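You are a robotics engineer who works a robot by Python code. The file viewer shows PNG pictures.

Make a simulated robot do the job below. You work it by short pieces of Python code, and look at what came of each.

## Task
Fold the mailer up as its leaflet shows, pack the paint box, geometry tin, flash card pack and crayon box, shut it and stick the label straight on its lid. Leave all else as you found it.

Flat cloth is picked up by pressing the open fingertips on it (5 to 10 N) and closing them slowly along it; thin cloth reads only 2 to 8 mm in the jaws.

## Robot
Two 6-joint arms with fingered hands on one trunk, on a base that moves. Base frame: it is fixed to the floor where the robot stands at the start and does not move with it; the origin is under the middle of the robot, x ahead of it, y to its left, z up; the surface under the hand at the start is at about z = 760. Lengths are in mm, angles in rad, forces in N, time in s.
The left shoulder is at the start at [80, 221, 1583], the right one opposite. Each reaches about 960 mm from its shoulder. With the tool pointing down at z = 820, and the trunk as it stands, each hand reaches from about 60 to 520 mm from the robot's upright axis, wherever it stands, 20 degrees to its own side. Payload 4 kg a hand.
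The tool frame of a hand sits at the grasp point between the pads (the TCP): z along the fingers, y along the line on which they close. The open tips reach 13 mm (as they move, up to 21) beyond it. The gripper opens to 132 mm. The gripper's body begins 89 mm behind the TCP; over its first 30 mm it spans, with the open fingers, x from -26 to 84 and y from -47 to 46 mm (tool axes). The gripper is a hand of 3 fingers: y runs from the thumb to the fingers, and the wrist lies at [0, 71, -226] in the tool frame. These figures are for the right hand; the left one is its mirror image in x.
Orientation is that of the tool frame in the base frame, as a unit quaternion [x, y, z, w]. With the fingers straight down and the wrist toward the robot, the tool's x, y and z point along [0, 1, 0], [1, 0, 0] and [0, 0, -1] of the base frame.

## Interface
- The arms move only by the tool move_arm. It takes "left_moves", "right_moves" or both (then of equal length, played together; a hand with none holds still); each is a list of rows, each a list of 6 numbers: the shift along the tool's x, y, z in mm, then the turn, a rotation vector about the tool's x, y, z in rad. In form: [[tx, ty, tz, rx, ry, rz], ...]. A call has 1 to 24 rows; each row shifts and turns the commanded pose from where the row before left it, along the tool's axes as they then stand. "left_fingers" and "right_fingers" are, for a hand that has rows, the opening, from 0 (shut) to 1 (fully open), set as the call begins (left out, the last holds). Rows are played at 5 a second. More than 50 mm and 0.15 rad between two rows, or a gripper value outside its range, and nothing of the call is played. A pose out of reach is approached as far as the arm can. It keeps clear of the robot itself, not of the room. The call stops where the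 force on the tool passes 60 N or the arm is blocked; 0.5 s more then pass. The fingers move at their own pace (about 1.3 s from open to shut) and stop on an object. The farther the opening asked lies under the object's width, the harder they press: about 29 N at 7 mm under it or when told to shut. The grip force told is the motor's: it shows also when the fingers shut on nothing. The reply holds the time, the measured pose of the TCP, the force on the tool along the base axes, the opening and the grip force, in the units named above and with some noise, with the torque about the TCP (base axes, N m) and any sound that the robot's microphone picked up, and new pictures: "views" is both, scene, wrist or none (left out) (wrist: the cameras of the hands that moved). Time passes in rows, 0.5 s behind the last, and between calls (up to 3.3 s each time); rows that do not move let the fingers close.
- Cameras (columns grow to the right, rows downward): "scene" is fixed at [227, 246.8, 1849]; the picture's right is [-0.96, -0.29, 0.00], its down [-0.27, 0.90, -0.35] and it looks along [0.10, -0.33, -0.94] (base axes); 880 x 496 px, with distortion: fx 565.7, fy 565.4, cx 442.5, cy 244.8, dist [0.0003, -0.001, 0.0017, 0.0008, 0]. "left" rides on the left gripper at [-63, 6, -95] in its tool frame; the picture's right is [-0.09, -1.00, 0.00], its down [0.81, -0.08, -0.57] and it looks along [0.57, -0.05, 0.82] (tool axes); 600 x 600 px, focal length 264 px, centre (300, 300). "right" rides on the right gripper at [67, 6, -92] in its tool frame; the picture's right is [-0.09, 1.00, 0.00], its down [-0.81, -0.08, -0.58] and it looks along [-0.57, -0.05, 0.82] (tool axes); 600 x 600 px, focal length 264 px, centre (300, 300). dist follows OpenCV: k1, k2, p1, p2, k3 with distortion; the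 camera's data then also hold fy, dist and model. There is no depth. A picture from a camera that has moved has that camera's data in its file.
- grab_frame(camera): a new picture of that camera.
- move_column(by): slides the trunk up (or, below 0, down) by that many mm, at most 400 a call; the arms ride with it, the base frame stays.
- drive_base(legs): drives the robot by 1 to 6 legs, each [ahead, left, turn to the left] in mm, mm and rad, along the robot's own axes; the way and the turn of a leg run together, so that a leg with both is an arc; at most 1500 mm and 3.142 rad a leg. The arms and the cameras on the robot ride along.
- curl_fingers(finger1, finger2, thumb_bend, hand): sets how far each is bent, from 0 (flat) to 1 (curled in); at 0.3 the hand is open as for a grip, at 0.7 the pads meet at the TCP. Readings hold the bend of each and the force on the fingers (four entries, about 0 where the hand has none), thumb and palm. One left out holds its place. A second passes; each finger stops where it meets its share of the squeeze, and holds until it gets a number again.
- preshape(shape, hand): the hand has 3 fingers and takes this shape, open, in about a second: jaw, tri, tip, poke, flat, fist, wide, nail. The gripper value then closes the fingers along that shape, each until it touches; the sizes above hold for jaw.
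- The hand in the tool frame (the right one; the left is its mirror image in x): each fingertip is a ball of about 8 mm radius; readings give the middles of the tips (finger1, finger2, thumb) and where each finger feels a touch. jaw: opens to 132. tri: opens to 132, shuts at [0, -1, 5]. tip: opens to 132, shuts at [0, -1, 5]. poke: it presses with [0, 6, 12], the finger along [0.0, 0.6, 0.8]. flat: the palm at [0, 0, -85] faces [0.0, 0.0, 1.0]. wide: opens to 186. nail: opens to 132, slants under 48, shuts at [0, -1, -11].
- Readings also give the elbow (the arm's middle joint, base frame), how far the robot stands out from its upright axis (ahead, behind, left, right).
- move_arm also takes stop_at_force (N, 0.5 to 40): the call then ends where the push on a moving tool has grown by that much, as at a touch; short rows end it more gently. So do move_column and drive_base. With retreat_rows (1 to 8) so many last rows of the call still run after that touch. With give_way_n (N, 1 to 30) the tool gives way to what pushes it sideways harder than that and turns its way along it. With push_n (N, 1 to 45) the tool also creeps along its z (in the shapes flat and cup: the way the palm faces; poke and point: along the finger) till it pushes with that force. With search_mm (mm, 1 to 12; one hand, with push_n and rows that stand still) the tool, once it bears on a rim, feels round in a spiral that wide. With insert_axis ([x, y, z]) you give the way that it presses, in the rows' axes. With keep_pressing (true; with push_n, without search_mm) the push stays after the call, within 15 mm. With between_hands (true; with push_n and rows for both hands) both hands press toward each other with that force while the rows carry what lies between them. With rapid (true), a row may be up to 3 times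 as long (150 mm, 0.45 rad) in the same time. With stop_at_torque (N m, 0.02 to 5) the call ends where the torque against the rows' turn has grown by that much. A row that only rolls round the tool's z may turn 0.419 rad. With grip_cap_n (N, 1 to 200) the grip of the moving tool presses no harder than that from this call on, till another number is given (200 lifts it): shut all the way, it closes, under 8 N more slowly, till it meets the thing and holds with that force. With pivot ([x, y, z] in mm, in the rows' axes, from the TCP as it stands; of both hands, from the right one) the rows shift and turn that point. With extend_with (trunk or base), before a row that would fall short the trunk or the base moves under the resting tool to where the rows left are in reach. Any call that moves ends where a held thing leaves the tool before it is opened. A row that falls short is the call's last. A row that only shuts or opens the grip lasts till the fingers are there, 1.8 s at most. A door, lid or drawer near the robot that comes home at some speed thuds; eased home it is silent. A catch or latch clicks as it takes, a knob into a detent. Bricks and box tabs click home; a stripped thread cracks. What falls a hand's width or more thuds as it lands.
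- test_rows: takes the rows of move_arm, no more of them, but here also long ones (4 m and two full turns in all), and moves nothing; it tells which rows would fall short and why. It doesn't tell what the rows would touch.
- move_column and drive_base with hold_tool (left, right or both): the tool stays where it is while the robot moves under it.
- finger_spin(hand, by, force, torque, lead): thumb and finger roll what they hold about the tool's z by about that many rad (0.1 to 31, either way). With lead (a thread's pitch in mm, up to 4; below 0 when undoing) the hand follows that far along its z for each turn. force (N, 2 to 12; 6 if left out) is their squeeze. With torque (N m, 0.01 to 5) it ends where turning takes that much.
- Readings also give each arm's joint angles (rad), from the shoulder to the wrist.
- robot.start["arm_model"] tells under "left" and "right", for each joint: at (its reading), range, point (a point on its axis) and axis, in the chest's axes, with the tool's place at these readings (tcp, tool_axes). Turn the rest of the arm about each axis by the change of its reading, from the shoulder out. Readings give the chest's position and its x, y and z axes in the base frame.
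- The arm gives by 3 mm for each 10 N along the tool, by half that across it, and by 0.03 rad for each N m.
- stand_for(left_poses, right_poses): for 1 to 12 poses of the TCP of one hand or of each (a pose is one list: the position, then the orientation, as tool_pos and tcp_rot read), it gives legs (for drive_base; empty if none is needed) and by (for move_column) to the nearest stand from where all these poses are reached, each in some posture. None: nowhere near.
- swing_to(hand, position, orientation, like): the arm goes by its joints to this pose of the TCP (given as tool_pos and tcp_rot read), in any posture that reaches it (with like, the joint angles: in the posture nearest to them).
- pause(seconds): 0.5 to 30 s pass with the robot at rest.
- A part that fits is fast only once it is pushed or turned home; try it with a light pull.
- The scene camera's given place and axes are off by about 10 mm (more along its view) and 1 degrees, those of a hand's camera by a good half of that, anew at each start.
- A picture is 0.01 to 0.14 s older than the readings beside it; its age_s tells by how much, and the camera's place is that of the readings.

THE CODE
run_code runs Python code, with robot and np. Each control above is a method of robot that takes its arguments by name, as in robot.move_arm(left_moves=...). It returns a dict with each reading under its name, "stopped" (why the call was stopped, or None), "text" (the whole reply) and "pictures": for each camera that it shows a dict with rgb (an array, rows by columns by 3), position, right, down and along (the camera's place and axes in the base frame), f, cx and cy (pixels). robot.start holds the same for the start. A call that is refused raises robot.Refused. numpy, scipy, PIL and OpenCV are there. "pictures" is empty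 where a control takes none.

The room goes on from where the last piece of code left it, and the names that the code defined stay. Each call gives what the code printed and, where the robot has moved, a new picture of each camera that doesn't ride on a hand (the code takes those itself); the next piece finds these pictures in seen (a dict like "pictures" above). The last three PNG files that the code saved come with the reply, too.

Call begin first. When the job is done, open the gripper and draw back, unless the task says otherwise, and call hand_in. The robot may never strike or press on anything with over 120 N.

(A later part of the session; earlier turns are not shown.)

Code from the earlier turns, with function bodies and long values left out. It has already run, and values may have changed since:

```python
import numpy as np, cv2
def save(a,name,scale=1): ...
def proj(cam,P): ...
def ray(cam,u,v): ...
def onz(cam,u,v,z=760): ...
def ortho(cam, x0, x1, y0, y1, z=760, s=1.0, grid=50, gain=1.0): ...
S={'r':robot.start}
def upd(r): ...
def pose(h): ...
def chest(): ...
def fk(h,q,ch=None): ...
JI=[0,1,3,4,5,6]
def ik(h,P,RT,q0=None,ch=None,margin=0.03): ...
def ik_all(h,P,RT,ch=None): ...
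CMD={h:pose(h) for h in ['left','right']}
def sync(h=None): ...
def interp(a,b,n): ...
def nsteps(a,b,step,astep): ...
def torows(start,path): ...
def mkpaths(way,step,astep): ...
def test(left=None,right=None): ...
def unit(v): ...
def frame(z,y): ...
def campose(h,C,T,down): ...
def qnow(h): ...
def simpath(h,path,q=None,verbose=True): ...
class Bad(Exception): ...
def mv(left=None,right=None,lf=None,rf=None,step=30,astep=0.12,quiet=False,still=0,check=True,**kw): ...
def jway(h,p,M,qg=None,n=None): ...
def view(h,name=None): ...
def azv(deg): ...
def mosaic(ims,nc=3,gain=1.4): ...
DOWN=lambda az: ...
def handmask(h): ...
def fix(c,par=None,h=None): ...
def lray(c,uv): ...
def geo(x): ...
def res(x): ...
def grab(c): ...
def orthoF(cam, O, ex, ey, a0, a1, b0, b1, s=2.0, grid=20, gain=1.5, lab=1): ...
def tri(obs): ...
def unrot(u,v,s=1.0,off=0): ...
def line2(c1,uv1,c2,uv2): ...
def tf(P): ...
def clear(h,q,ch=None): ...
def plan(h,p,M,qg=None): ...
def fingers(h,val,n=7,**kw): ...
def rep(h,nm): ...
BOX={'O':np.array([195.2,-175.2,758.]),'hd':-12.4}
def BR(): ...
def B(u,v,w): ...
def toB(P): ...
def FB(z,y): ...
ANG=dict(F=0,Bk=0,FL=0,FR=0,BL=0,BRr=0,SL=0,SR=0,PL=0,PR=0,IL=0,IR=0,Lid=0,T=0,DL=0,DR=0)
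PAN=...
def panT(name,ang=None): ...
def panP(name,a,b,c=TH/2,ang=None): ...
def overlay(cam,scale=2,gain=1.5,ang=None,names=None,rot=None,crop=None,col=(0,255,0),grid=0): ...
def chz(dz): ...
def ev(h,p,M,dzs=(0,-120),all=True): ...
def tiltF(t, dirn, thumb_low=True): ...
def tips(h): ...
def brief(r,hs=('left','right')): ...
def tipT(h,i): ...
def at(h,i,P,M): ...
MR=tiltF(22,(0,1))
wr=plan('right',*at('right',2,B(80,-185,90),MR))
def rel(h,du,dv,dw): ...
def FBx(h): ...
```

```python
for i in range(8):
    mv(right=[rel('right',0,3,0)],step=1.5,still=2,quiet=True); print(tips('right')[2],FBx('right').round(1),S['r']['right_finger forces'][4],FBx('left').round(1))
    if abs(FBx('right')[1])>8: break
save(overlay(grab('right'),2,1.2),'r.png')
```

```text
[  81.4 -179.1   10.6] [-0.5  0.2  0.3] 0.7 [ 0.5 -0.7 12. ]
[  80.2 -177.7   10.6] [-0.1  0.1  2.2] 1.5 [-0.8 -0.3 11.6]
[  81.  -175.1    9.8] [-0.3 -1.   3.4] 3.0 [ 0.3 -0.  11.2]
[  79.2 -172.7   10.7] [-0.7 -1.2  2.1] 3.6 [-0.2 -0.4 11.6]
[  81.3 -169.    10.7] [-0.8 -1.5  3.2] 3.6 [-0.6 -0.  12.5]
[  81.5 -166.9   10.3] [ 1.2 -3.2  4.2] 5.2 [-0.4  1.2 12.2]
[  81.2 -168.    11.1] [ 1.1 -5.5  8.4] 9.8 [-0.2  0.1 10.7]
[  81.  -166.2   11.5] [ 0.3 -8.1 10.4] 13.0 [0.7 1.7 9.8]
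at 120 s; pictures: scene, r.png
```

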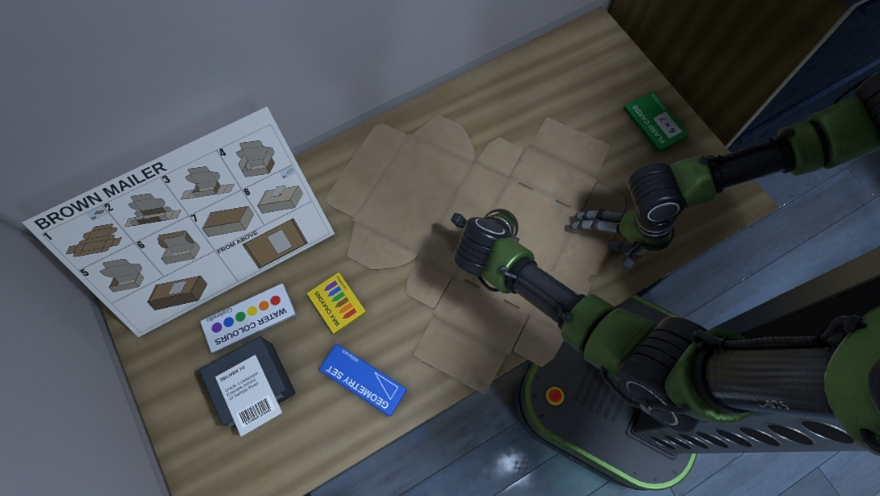

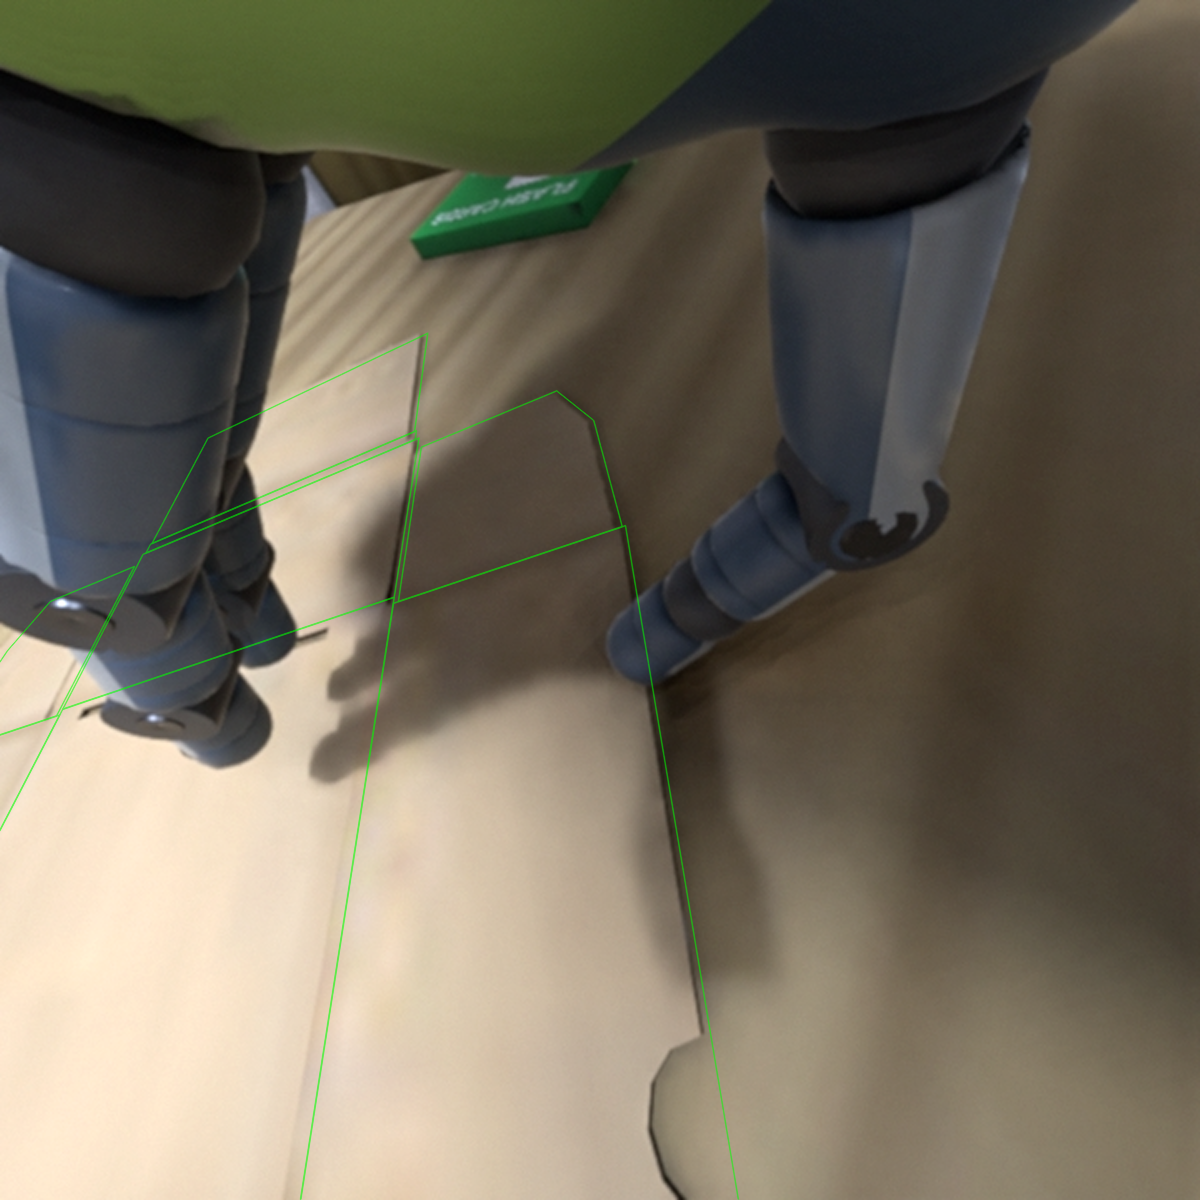

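```python
for i in range(5):
    mv(right=[rel('right',0,0.3*i,3)],step=1.5,still=2,quiet=True); print(tips('right')[2],FBx('right').round(1),S['r']['right_finger forces'][4],FBx('left').round(1))
save(overlay(grab('right'),2,1.2),'r.png')
```

```text
[  81.3 -165.1   12. ] [ 0.6 -5.3  4.7] 7.7 [ 0.5  1.4 10.1]
[  80.9 -164.9   12.2] [ 0.7 -4.1  1.7] 5.4 [-0.2  0.7 11.3]
[  82.2 -165.5   13.5] [ 0.5 -3.4 -0.2] 3.8 [-0.4  0.9 11.7]
[  81.8 -163.4   15.3] [ 2.1 -3.7 -1. ] 4.2 [-0.3  1.  11.2]
[  81.3 -162.7   21.3] [ 0.9 -4.  -0.6] 4.0 [-1.5  1.2 10.3]
at 126 s; pictures: scene, r.png
```

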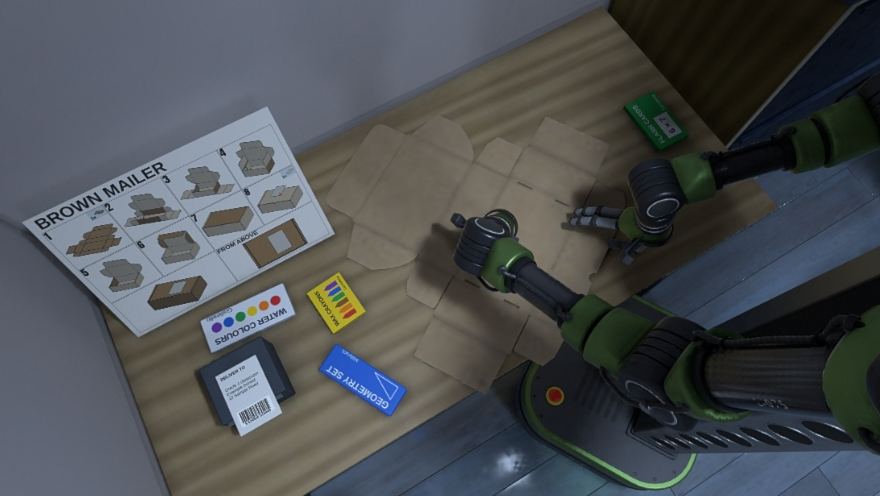

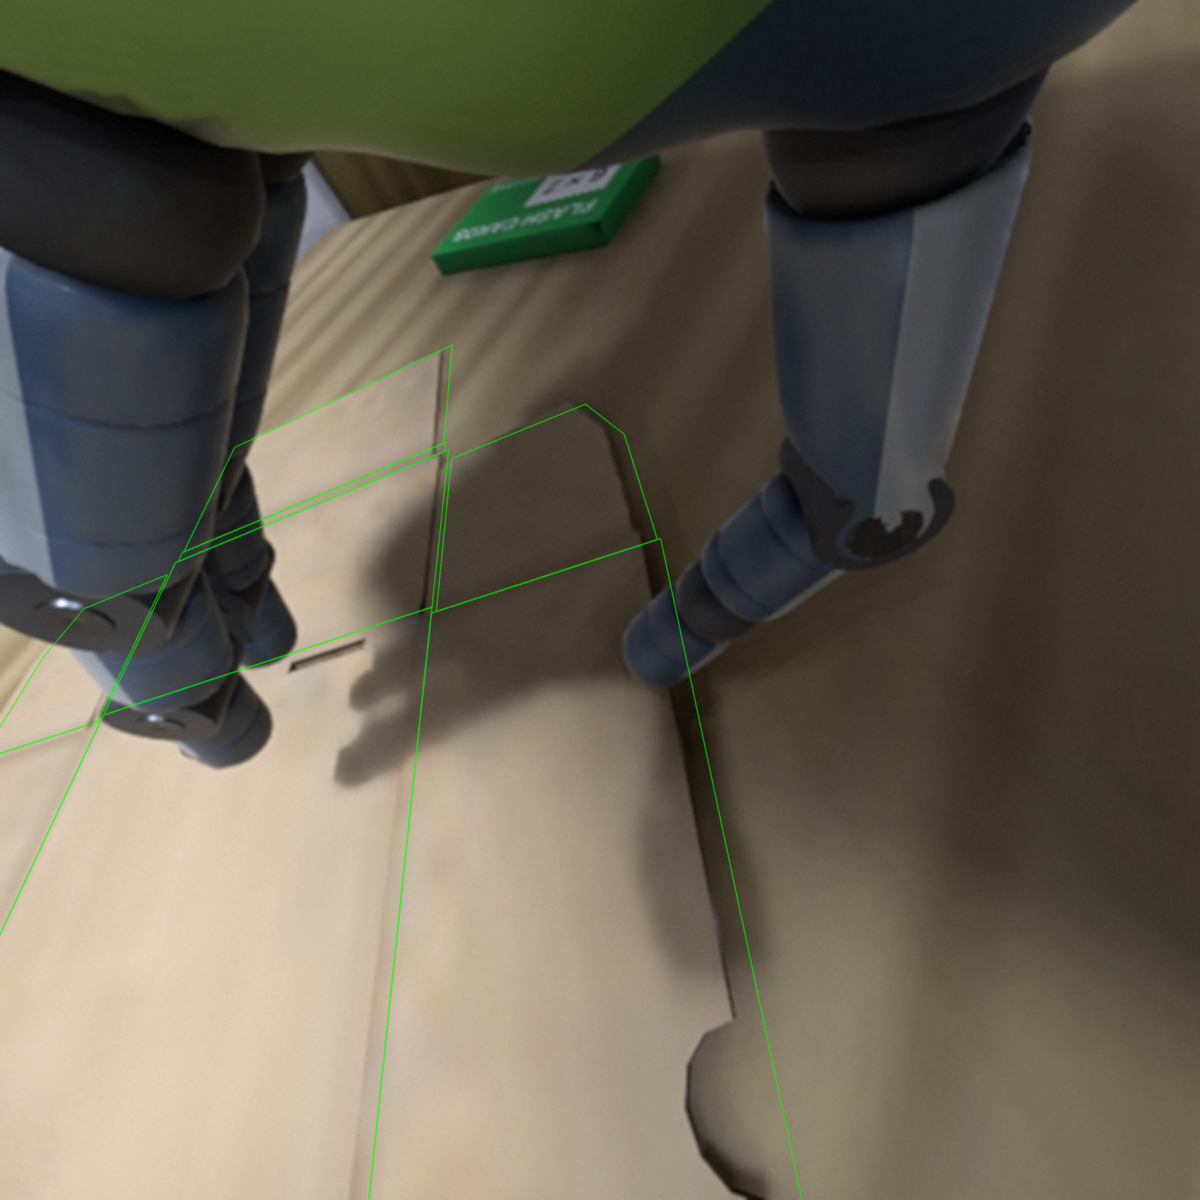

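```python
tT=np.array([-0.1,-13.9,4.2])
c_cmd=toB(CMD['right'][0]+CMD['right'][1]@tT); print(c_cmd)
off=np.array([0,3.5,-10])
n=c_cmd+off; hv=np.array([-80.5,1.0]); r0=np.hypot(n[1]-hv[0],n[2]-hv[1]); th0=np.degrees(np.arctan2(n[2]-hv[1],hv[0]-n[1])); print(r0,th0)
for th in [14,22,30,38,46,55]:
    rr=r0+1.5
    pt=np.array([80,hv[0]-rr*np.cos(np.radians(th)),hv[1]+rr*np.sin(np.radians(th))])-off
    mv(right=[at('right',tT,B(*pt),MR)],step=3,still=2,quiet=True); print(th,tips('right')[2],FBx('right').round(1),S['r']['right_finger forces'][4],FBx('left').round(1))
save(overlay(grab('right'),2,1.2,ang=dict(ANG,F=55)),'r.png')
```

```text
[  79.9999241  -158.0006059    25.19970869]
75.35065626826344 10.862246943394245
14 [  80.3 -158.1   28.7] [-0.9  0.1 -0.6] 0.0 [-0.1  0.7 12.6]
22 [  81.  -154.8   38.3] [-0.7 -0.1  0.5] 0.1 [-0.9  1.1 12.1]
30 [  80.5 -149.1   48.1] [-0.3 -0.7 -0.2] 0.0 [ 0.6  1.1 11.5]
38 [  80.3 -143.6   58.1] [-0.8  0.8 -0.3] 0.1 [-0.8  1.  11.2]
46 [  79.9 -135.6   65. ] [-0.1 -0.9 -0.1] 0.0 [ 0.8  1.1 11.3]
55 [  80.3 -126.9   72.8] [ 1.1  0.  -0.7] 0.1 [-0.2  1.3 11.4]
at 134 s; pictures: scene, r.png
```

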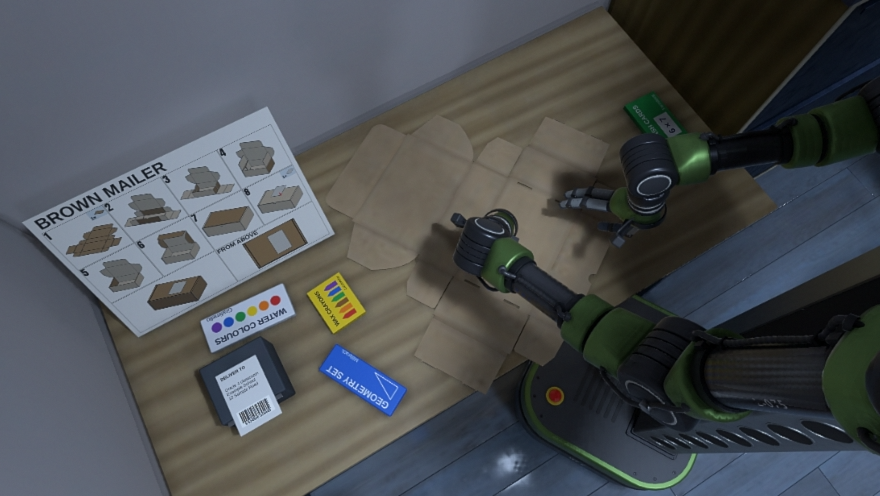

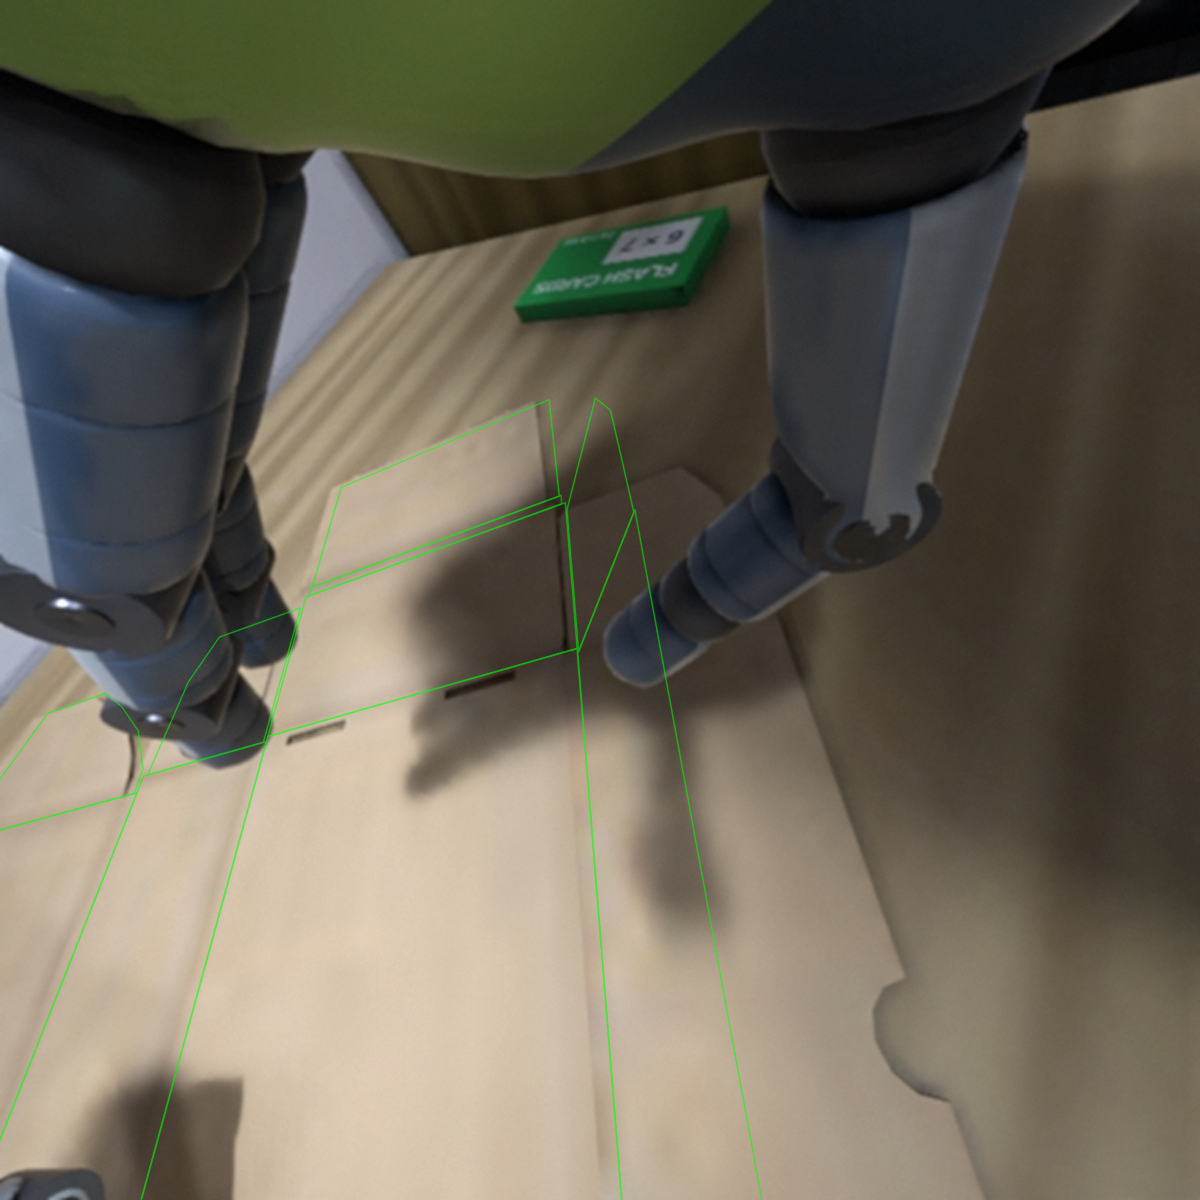

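```python
from scipy.ndimage import map_coordinates, gaussian_filter
from scipy.optimize import minimize
def fitslots(cams,rng=(12,12,4),apply=True,slots=((-1,-1),(-1,1),(1,-1),(1,1))):
    gs=[np.log(gaussian_filter(c['rgb'].astype(float).mean(2),0.7)+8) for c in cams]
    def sc_(x):
        hd=BOX['hd']+x[2]; ex,ey=azv(hd-90),azv(hd); O=B(x[0],x[1],1.5); tot=0
        for c,g in zip(cams,gs):
            for su,sv in slots:
                vs=sv*43+np.linspace(-15,15,9)
                def I(du,vs):
                    uv=proj(c,O+(su*121.5+du)*ex+vs[:,None]*ey); 
                    ok=(uv[:,0]>0)&(uv[:,0]<g.shape[1]-1)&(uv[:,1]>0)&(uv[:,1]<g.shape[0]-1)
                    return map_coordinates(g,[uv[:,1],uv[:,0]],order=1,mode='nearest'),ok
                i0,ok=I(0,vs);i1,_=I(-4.5,vs);i2,_=I(4.5,vs)
                tot+=(np.clip(i0-np.minimum(i1,i2),-0.6,0.05)*ok).sum()
                ve=sv*43+np.array([-20,20.]); i0,ok=I(0,ve);i1,_=I(-4.5,ve);i2,_=I(4.5,ve)
                tot-=(np.clip(i0-np.minimum(i1,i2),-0.6,0.05)*ok).sum()
        return tot
    best=min(((sc_((a,b,t)),a,b,t) for a in np.arange(-rng[0],rng[0]+1,2) for b in np.arange(-rng[1],rng[1]+1,6) for t in np.arange(-rng[2],rng[2]+.1,1)))
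    r=minimize(sc_,best[1:],method='Nelder-Mead',options=dict(initial_simplex=np.array(best[1:])+np.array([[0,0,0],[1,0,0],[0,3,0],[0,0,.5]]),xatol=0.05))
    print('slots',r.x.round(2),round(r.fun,2))
    if apply: BOX['O']=B(r.x[0],r.x[1],0); BOX['hd']+=r.x[2]
    return r.x
mv(right=[rel('right',60,0,50)],step=30,quiet=True)
mv(left=[rel('left',0,0,15)],step=5,quiet=True)
mv(left=[B(-150,0,130)],step=30,quiet=True)
MRh=tiltF(0,(-1,0),False)
wr=plan('right',B(120,-20,130),MRh); mv(right=wr,rf=0.03,step=48,astep=0.145)
mv(left=[B(-170,-90,130)],step=30,still=2,quiet=True)
a=grab('left');b=grab('right');s_=grab('scene')
fitslots([s_],apply=False); fitslots([a,b],apply=False); fitslots([a,b,s_])
save(np.hstack([overlay(a,1.5),overlay(b,1.5,1.0)]),'m.png')
save(orthoF(a,B(0,0,1),BR()[:,0],BR()[:,1],-320,0,-240,-40,4,10,1.4,2),'o.png')
```

```text
right clear 159 cabinet0 zmin 882 q [-0.05 -0.21  1.76  0.7  -1.52  1.6 ]
r B [121. -17. 130.] err [1. 3. 0.] F [-0.2 -1.2  0. ] open 29.9 ff [0.0, 0.1, 0.1, 0.1, 0.0, 0.1] q [-0.04 -0.21  1.76  0.7  -1.53  1.59]
slots [0.68 2.3  0.41] -5.77
slots [-0.37 -0.12 -0.39] -14.93
slots [-0.3   0.18 -0.44] -19.26
at 143 s; pictures: scene, m.png, o.png
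```

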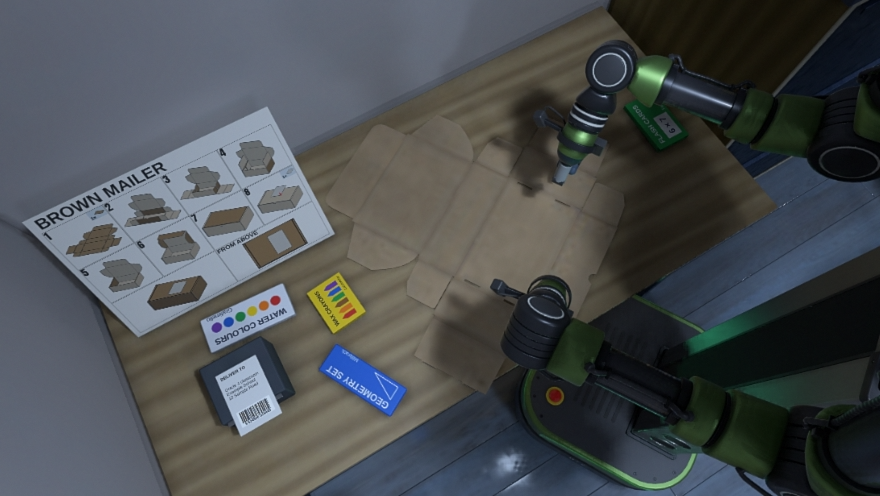

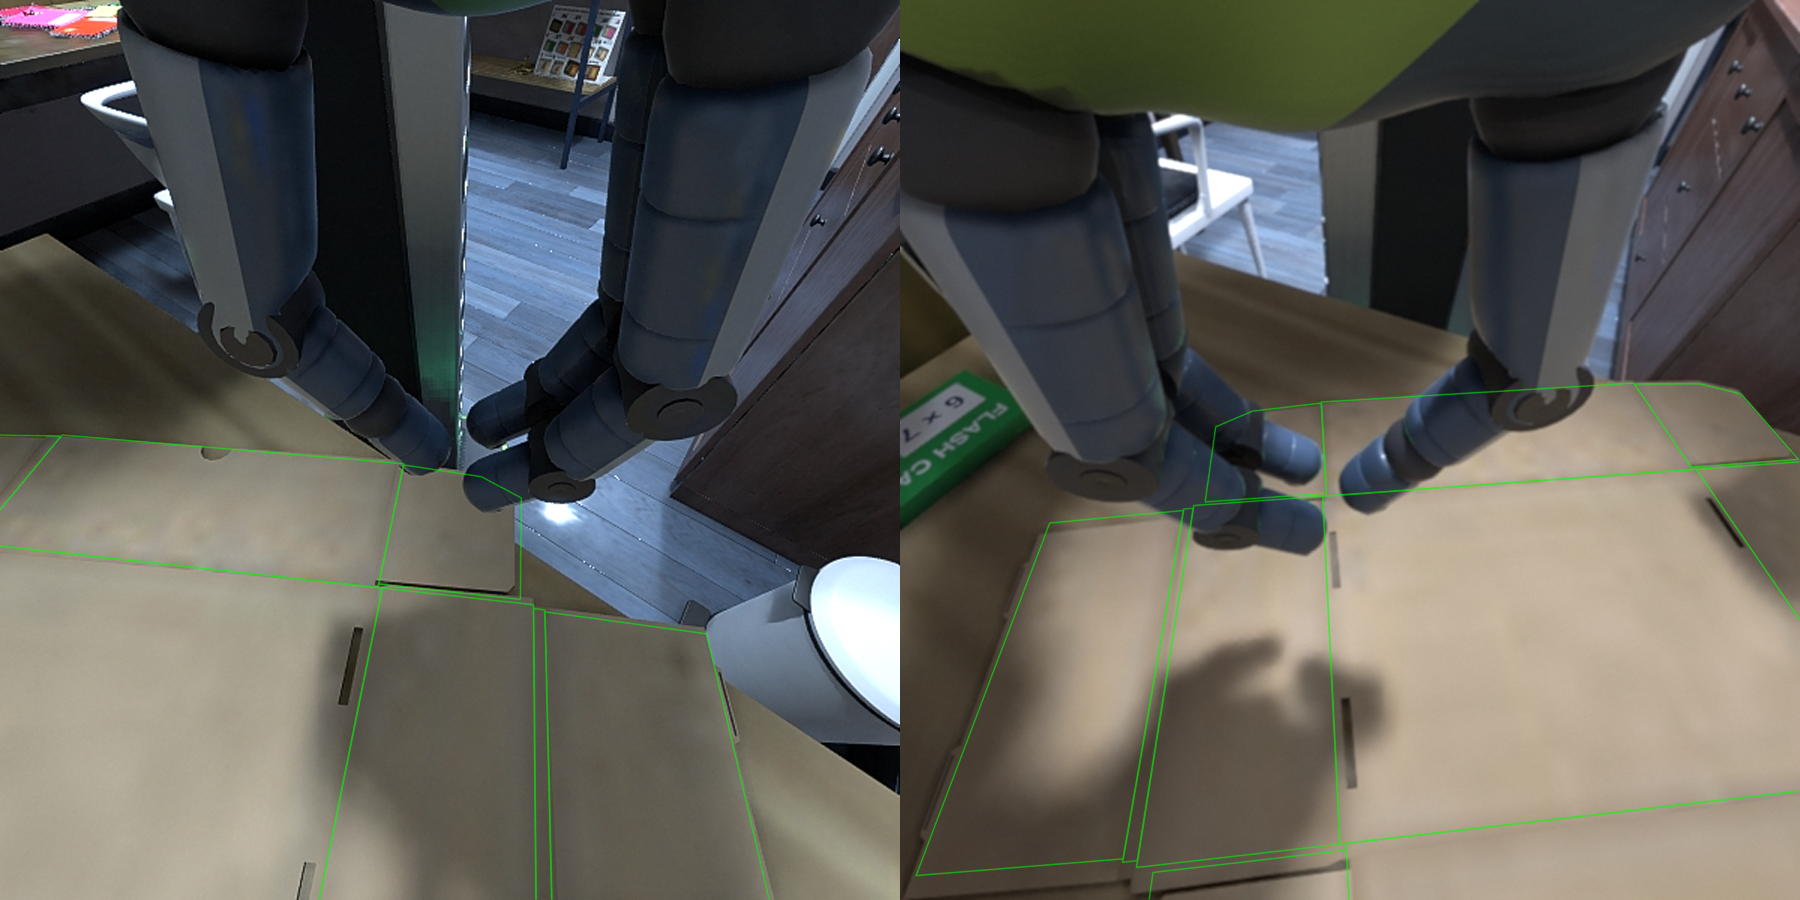

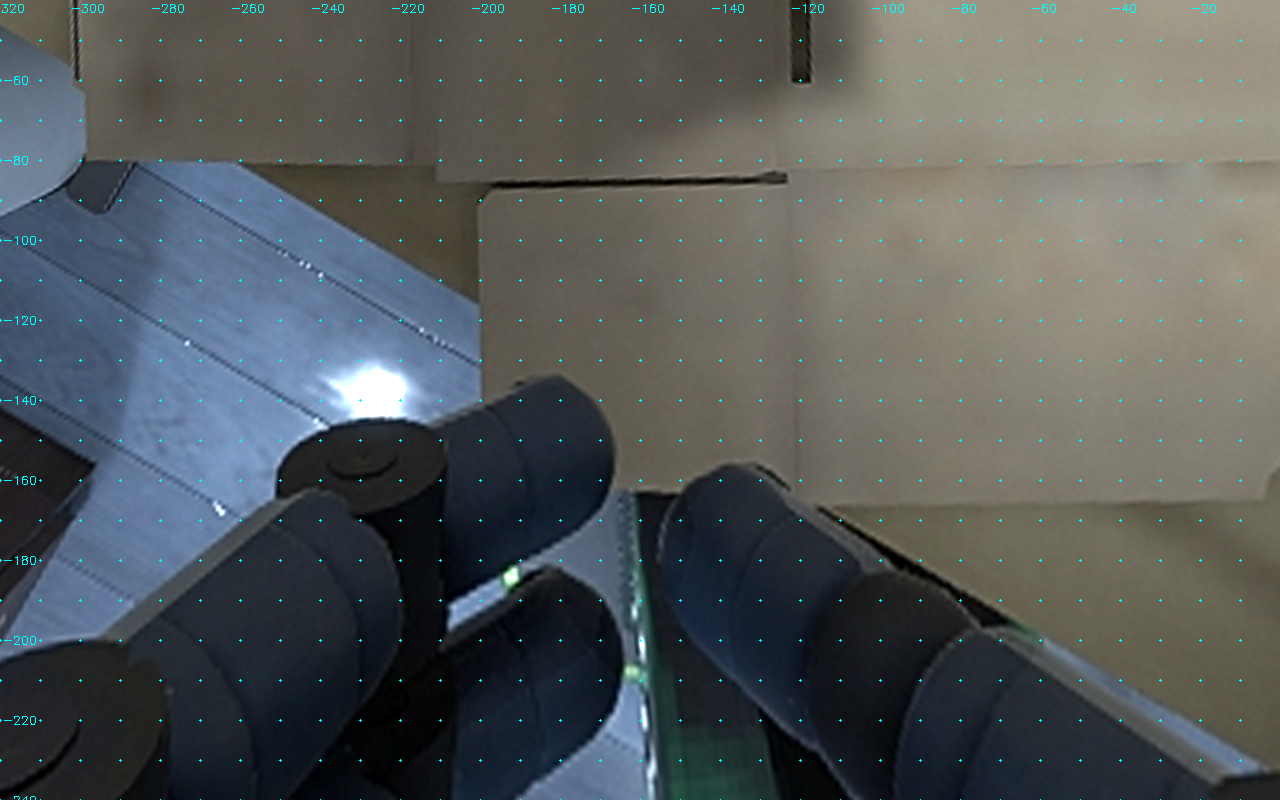

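```python
def free_edges(n):
    par,hp,od,pts=PAN[n]; E=[]
    hinges=[(hp,od)] if par else []
    hinges+=[(PAN[k][1],PAN[k][2]) for k in PAN if PAN[k][0]==n]
    for p,q in zip(pts,pts[1:]+pts[:1]):
        p=np.array(p,float);q=np.array(q,float)
        if any(abs((p-h_)@np.array(o))<0.1 and abs((q-h_)@np.array(o))<0.1 for h_,o in hinges): continue
        E.append((p,q))
    return E
def samples(n,ds=5,all_=False):
    P=[];T=[]
    pts=PAN[n][3]
    for p,q in (free_edges(n) if not all_ else [(np.array(a,float),np.array(b,float)) for a,b in zip(pts,pts[1:]+pts[:1])]):
        L_=np.linalg.norm(q-p); k=max(1,int(L_/ds))
        for t in (np.arange(k)+0.5)/k: P.append([*(p+t*(q-p)),1.0]); T.append([*((q-p)/L_),0])
    return np.array(P).reshape(-1,3),np.array(T).reshape(-1,3)
SM={n:samples(n) for n in PAN}
def prep(c,sg=0.8):
    g=np.log(cv2.GaussianBlur(c['rgb'].astype(np.float32),(0,0),sg)+10); m=g.mean(2,keepdims=True)
    return np.concatenate([m,3*(g-m)],2)
def escore(cams,gs,names,ang,d=1.3):
    tot=0
    for n in names:
        P,T=SM[n]
        if not len(P): continue
        R_,t=panT(n,ang); Pw=BOX['O']+(P@R_.T+t)@BR().T; Tw=T@R_.T@BR().T
        for c,g in zip(cams,gs):
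            uv=proj(c,Pw); tv=proj(c,Pw+Tw)-uv; ln=np.linalg.norm(tv,axis=1)+1e-9; nv=np.stack([-tv[:,1],tv[:,0]],1)/ln[:,None]
            ok=(uv[:,0]>2)&(uv[:,0]<g.shape[1]-3)&(uv[:,1]>2)&(uv[:,1]<g.shape[0]-3)
            if not ok.any(): continue
            f=lambda x:cv2.remap(g,x[None,:,0].astype(np.float32),x[None,:,1].astype(np.float32),cv2.INTER_LINEAR)[0]
            i1,i0,i2=f(uv+d*nv),f(uv),f(uv-d*nv)
            s_=np.linalg.norm(i1-i0,axis=1)+np.linalg.norm(i2-i0,axis=1)
            tot+=(np.tanh(s_/0.25)*ok).sum()
    return tot
def fitpose(cams,names=None,rng=(6,6,2),apply=True):
    names=names or list(PAN); O0,h0=BOX['O'].copy(),BOX['hd']; R0=BR()
    def f(x,gs,d):
        BOX['O']=O0+R0@np.array([x[0],x[1],0]); BOX['hd']=h0+x[2]
        return -escore(cams,gs,names,ANG,d)
    g1=[prep(c,1.5) for c in cams]; g2=[prep(c,0.8) for c in cams]
    x=min(((f((a,b,t),g1,2.5),a,b,t) for a in np.arange(-rng[0],rng[0]+1,3) for b in np.arange(-rng[1],rng[1]+1,3) for t in np.arange(-rng[2],rng[2]+.1,1)))[1:]
    for gs,d in ((g1,2.5),(g2,1.3)):
        x=minimize(f,x,args=(gs,d),method='Nelder-Mead',options=dict(initial_simplex=np.array(x)+np.array([[0,0,0],[1.5,0,0],[0,1.5,0],[0,0,.5]]),xatol=0.05,fatol=0.05)).x
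    f(x,g2,1.3)
    if not apply: BOX['O'],BOX['hd']=O0,h0
    print('pose fit',x.round(2),BOX['O'].round(1),round(BOX['hd'],2)); return x
def fitang(cams,n,lo,hi,names=None,apply=True):
    gs=[prep(c,1.0) for c in cams]; As=np.arange(lo,hi,0.5)
    sc_=np.array([escore(cams,gs,names or [n],dict(ANG,**{n:a_}),1.6) for a_ in As]); k=sc_.argmax()
    print(n,As[k],'score %.1f median %.1f'%(sc_[k],np.median(sc_)))
    if apply: ANG[n]=float(As[k])
fitpose([s_],apply=False);fitpose([a],apply=False);fitpose([b],apply=False);fitpose([a,b,s_])
fitang([a,b,s_],'F',-3,20,['F','FL','FR'],False)
for uv in [(240,165),(478,303),(820,510),(1000,615)]: print(np.array([-320+uv[0]/4,-40-uv[1]/4]))
save(np.hstack([overlay(a,1.5),overlay(b,1.5,1.0)]),'m.png')
```

```text
pose fit [1.21 1.98 1.08] [ 195.4 -174.9  759. ] -12.84
pose fit [ 1.29 -0.5   0.57] [ 195.4 -174.9  759. ] -12.84
pose fit [3.14 0.58 1.3 ] [ 195.4 -174.9  759. ] -12.84
pose fit [2.13 1.25 1.08] [ 196.2 -177.3  759. ] -11.76
F 2.0 score 224.4 median 165.3
[-260.    -81.25]
[-200.5  -115.75]
[-115.  -167.5]
[ -70.   -193.75]
at 143 s; pictures: m.png
```

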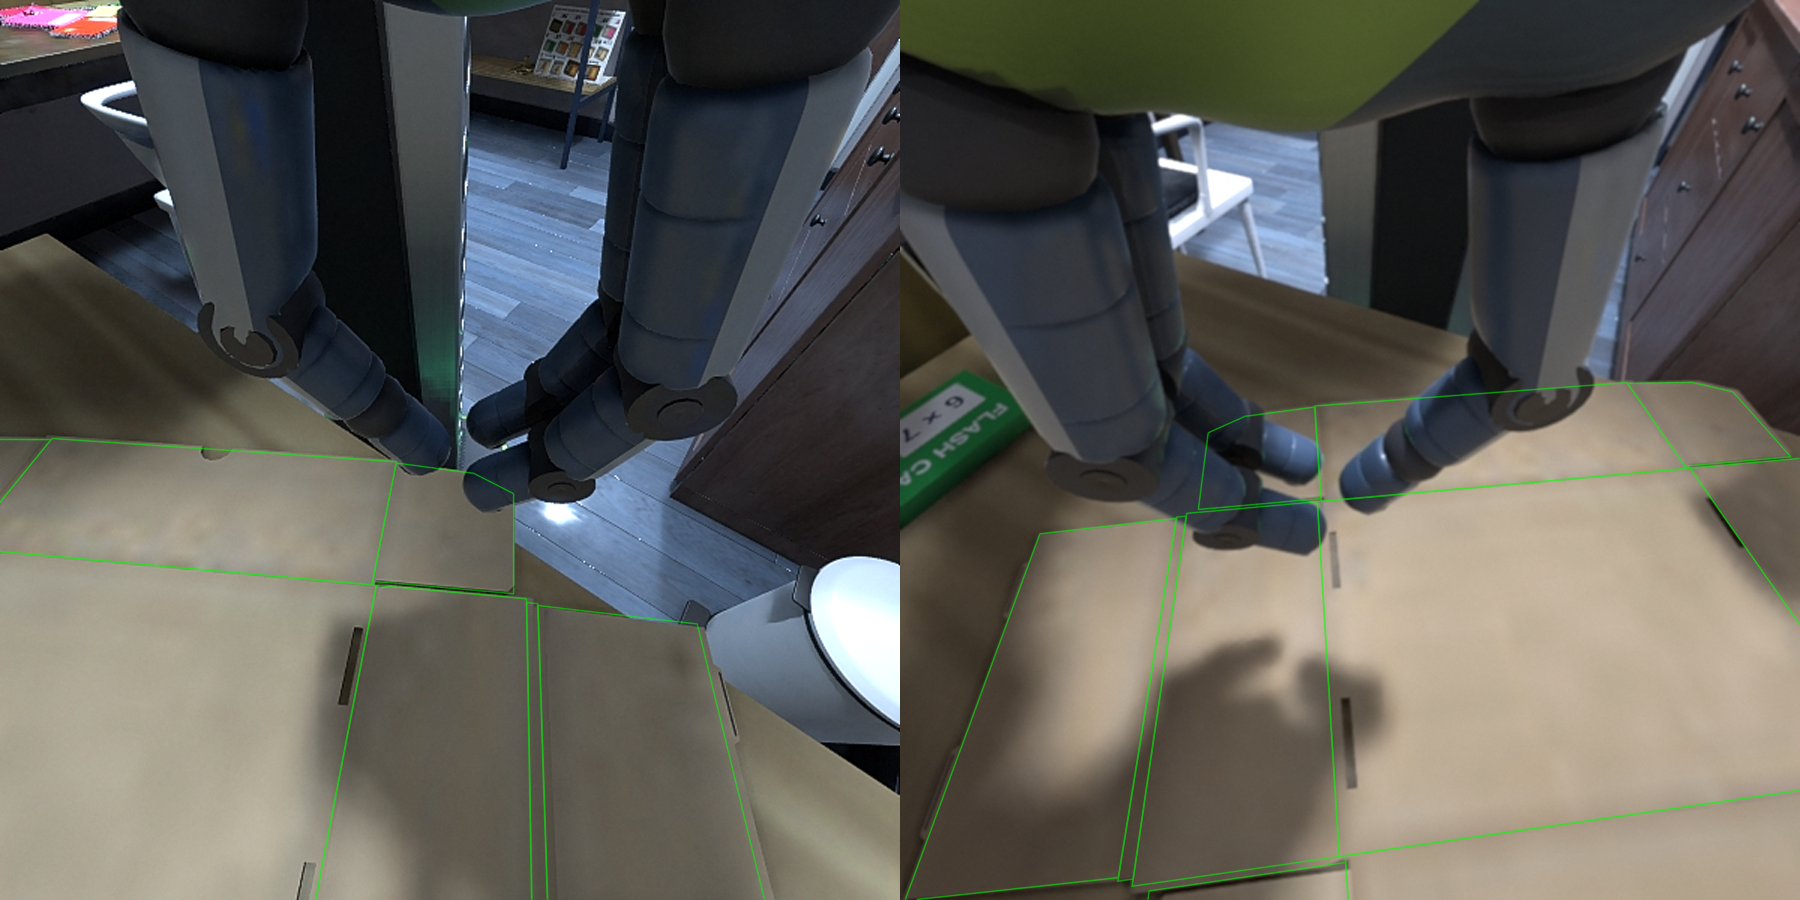

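```python
def press(h,F=14,maxd=25,step=1.5):
    # go down until the upward force is F
    d=0
    while d<maxd:
        f=FBx(h)[2]
        if f>F-1.5: break
        dz=step*2 if f<1.5 else min(3,max(0.7,(F-f)*0.35))
        mv(**{h:[rel(h,0,0,-dz)]},step=3,still=2,quiet=True,check=False); d+=dz
    print('press',h,toB(pose(h)[0]).round(1),FBx(h).round(1),S['r'][h+'_finger forces'])
MRh=tiltF(0,(-1,0),False)
mv(right=[(B(38,40,60),MRh)],rf=1.0,step=20,still=14)
mv(right=[B(38,40,21)],step=10,still=2)
press('right',16); print(tips('right'))
r=upd(robot.preshape(shape='jaw',hand='left')); r=upd(robot.curl_fingers(finger1=0.3,finger2=0.3,thumb_bend=0.68,hand='left')); r=upd(robot.pause(seconds=2))
print(S['r']['left_fingertips'])
tL=tipT('left',2)
MLs=tiltF(25,(0,1))
wl=plan('left',*at('left',tL,B(-172,-185,60),MLs)); print([toB(x[0]).round() for x in wl])
```

```text
r B [38.3 41.4 59.1] err [ 0.3  1.4 -0.9] F [ 0.1 -0.2  0.5] open 130.9 ff [0.0, 0.1, 0.0, 0.1, 0.1, 0.1] q [-0.26  0.03  1.31  0.72 -1.24  1.61]
r B [38.8 41.3 19.5] err [ 0.8  1.3 -1.5] F [-0.2  0.2  0.1] open 130.9 ff [0.1, 0.0, 0.0, 0.1, 0.0, 0.0] q [-0.26  0.08  1.13  0.75 -1.14  1.51]
press right [37.6 41.7 14.5] [ 1.9 -4.7 16.9] [5.0, 4.2, 0.0, 0.1, 8.0, 0.0]
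[[112.   53.8   9.4]
 [113.6  29.6   9.8]
 [-37.7  42.   10.6]]
[[-12.2, 74.1, 6.1], [12.0, 73.3, 5.7], [0.7, -12.5, 3.0]]
left clear 119 table4 zmin 827 q [-0.55 -0.6   1.85  0.14 -1.48  0.53]
[array([-172.,  -99.,  119.]), array([-172., -108.,  110.]), array([-172., -117.,  102.]), array([-172., -126.,   94.]), array([-171., -135.,   88.]), array([-171., -144.,   82.]), array([-171., -154.,   77.]), array([-171., -164.,   72.]), array([-171., -175.,   68.])]
at 158 s; pictures: scene
```

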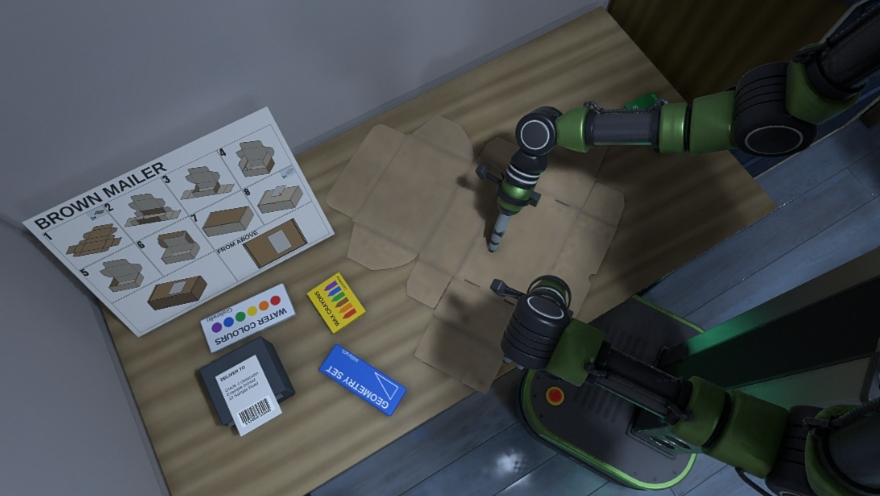

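```python
mv(left=wl,step=48,astep=0.145,quiet=True)
def tipgo(h,t,pts,M=None,**kw):
    M=CMD[h][1] if M is None else M
    kw.setdefault('quiet',True); kw.setdefault('still',2)
    r=mv(**{h:[at(h,t,B(*p),M) for p in pts]},**kw)
    p,Mm=pose(h); print(h[0],'tip',toB(p+Mm@t).round(1),'F',FBx(h).round(1),S['r'][h+'_finger forces'],'| other F',FBx('left' if h=='right' else 'right').round(1))
    return r
tipgo('left',tL,[(-172,-188,-12)],step=12)
tipgo('left',tL,[(-172,-152,-12)],step=4,stop_at_force=5)
tipgo('left',tL,[(-172,-150,4)],step=4)
tipgo('left',tL,[(-165,-145,14)],step=4)
save(overlay(grab('left'),2,1.4),'l.png')
```

```text
l tip [-172.  -188.2  -12.1] F [ 0.  -0.2  0.2] [0.1, 0.1, 0.0, 0.0, 0.0, 0.0] | other F [ 1.2 -3.1 15.6]
l tip [-171.7 -151.4  -11.7] F [ 0.4  0.3 -0.7] [0.0, 0.1, 0.1, 0.1, 0.1, 0.0] | other F [ 1.7 -2.1 16.7]
l tip [-171.8 -150.5    3.1] F [ 0.3 -1.3 -1.6] [0.0, 0.1, 0.1, 0.0, 1.4, 0.1] | other F [ 1.4 -1.9 17. ]
l tip [-165.3 -145.5   12.8] F [-1.5 -4.   0.2] [0.0, 0.1, 0.1, 0.0, 3.9, 0.0] | other F [ 0.3 -1.4 15.4]
at 170 s; pictures: scene, l.png
```

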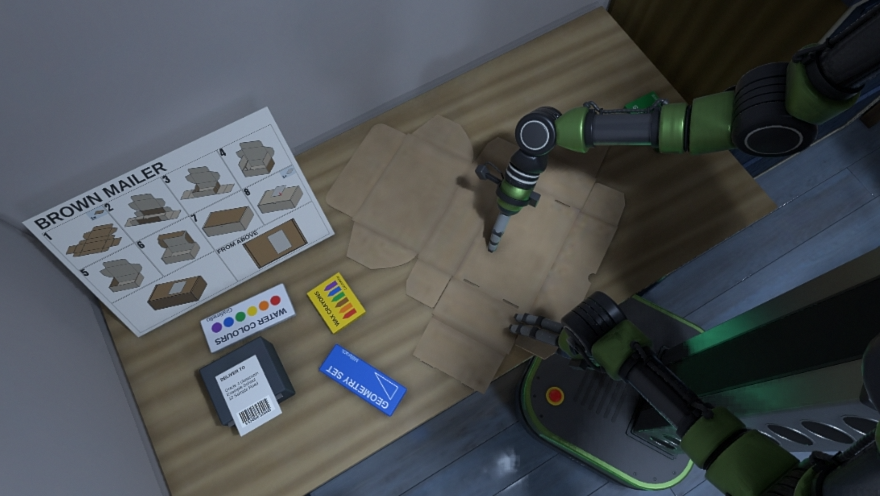

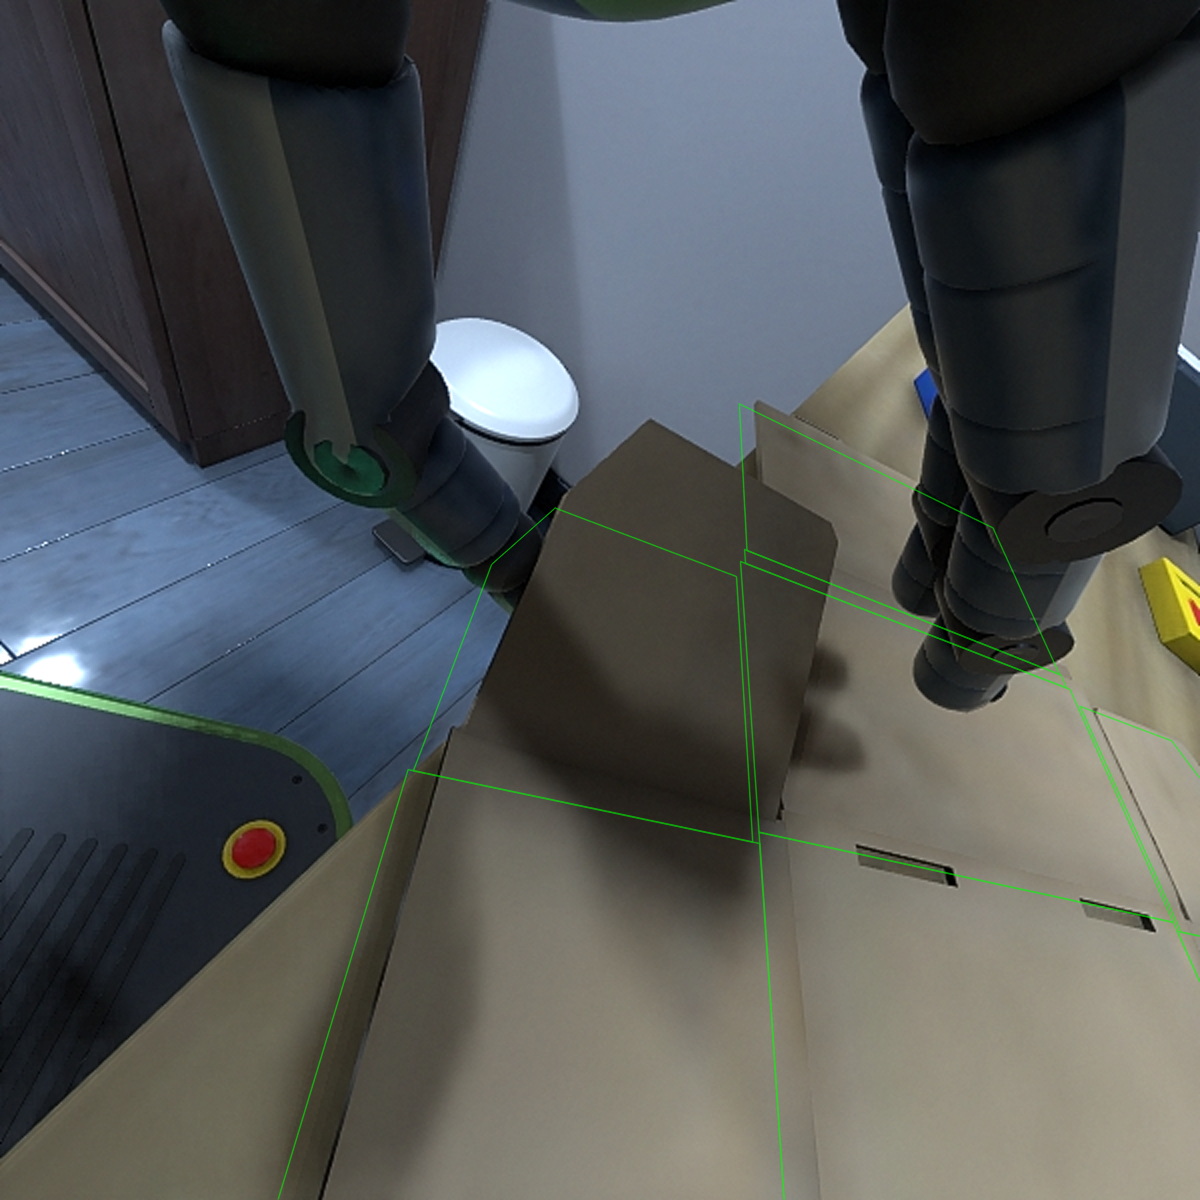

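```python
MLs=tiltF(40,(0,1))
tipgo('left',tL,[(-165,-148,14)],MLs,step=4,astep=0.04)
for u in [-155,-145,-135,-120,-100]:
    tipgo('left',tL,[(u,-148,15)],step=4)
    if np.linalg.norm(FBx('left'))>9: break
save(overlay(grab('left'),2,1.4),'l.png')
```

```text
l tip [-165.  -146.9   14.4] F [-0.5  0.4 -0.9] [0.0, 0.0, 0.1, 0.0, 1.5, 0.0] | other F [ 0.2 -0.4 14.6]
l tip [-156.2 -147.9   15.3] F [-2.4 -0.4 -1.5] [0.0, 0.0, 0.0, 0.0, 2.7, 0.0] | other F [ 1.4 -1.1 15.6]
l tip [-145.3 -149.5   15.5] F [-5.4 -1.4 -2. ] [0.0, 0.0, 0.1, 0.0, 4.5, 0.0] | other F [ 2.1 -1.9 15.9]
l tip [-137.1 -150.9   15. ] F [-6.6 -2.  -1.6] [0.0, 0.1, 0.1, 0.0, 5.9, 0.0] | other F [ 4.4 -0.1 16.6]
l tip [-123.  -149.1   14.5] F [-5.7 -4.1 -1.7] [0.0, 0.0, 0.1, 0.1, 7.3, 0.0] | other F [ 4.2  2.  16.4]
l tip [-103.2 -150.3   14.6] F [-5.3 -3.5 -2.6] [0.0, 0.1, 0.1, 0.1, 6.4, 0.0] | other F [ 4.3  0.8 14.4]
at 181 s; pictures: scene, l.png
```

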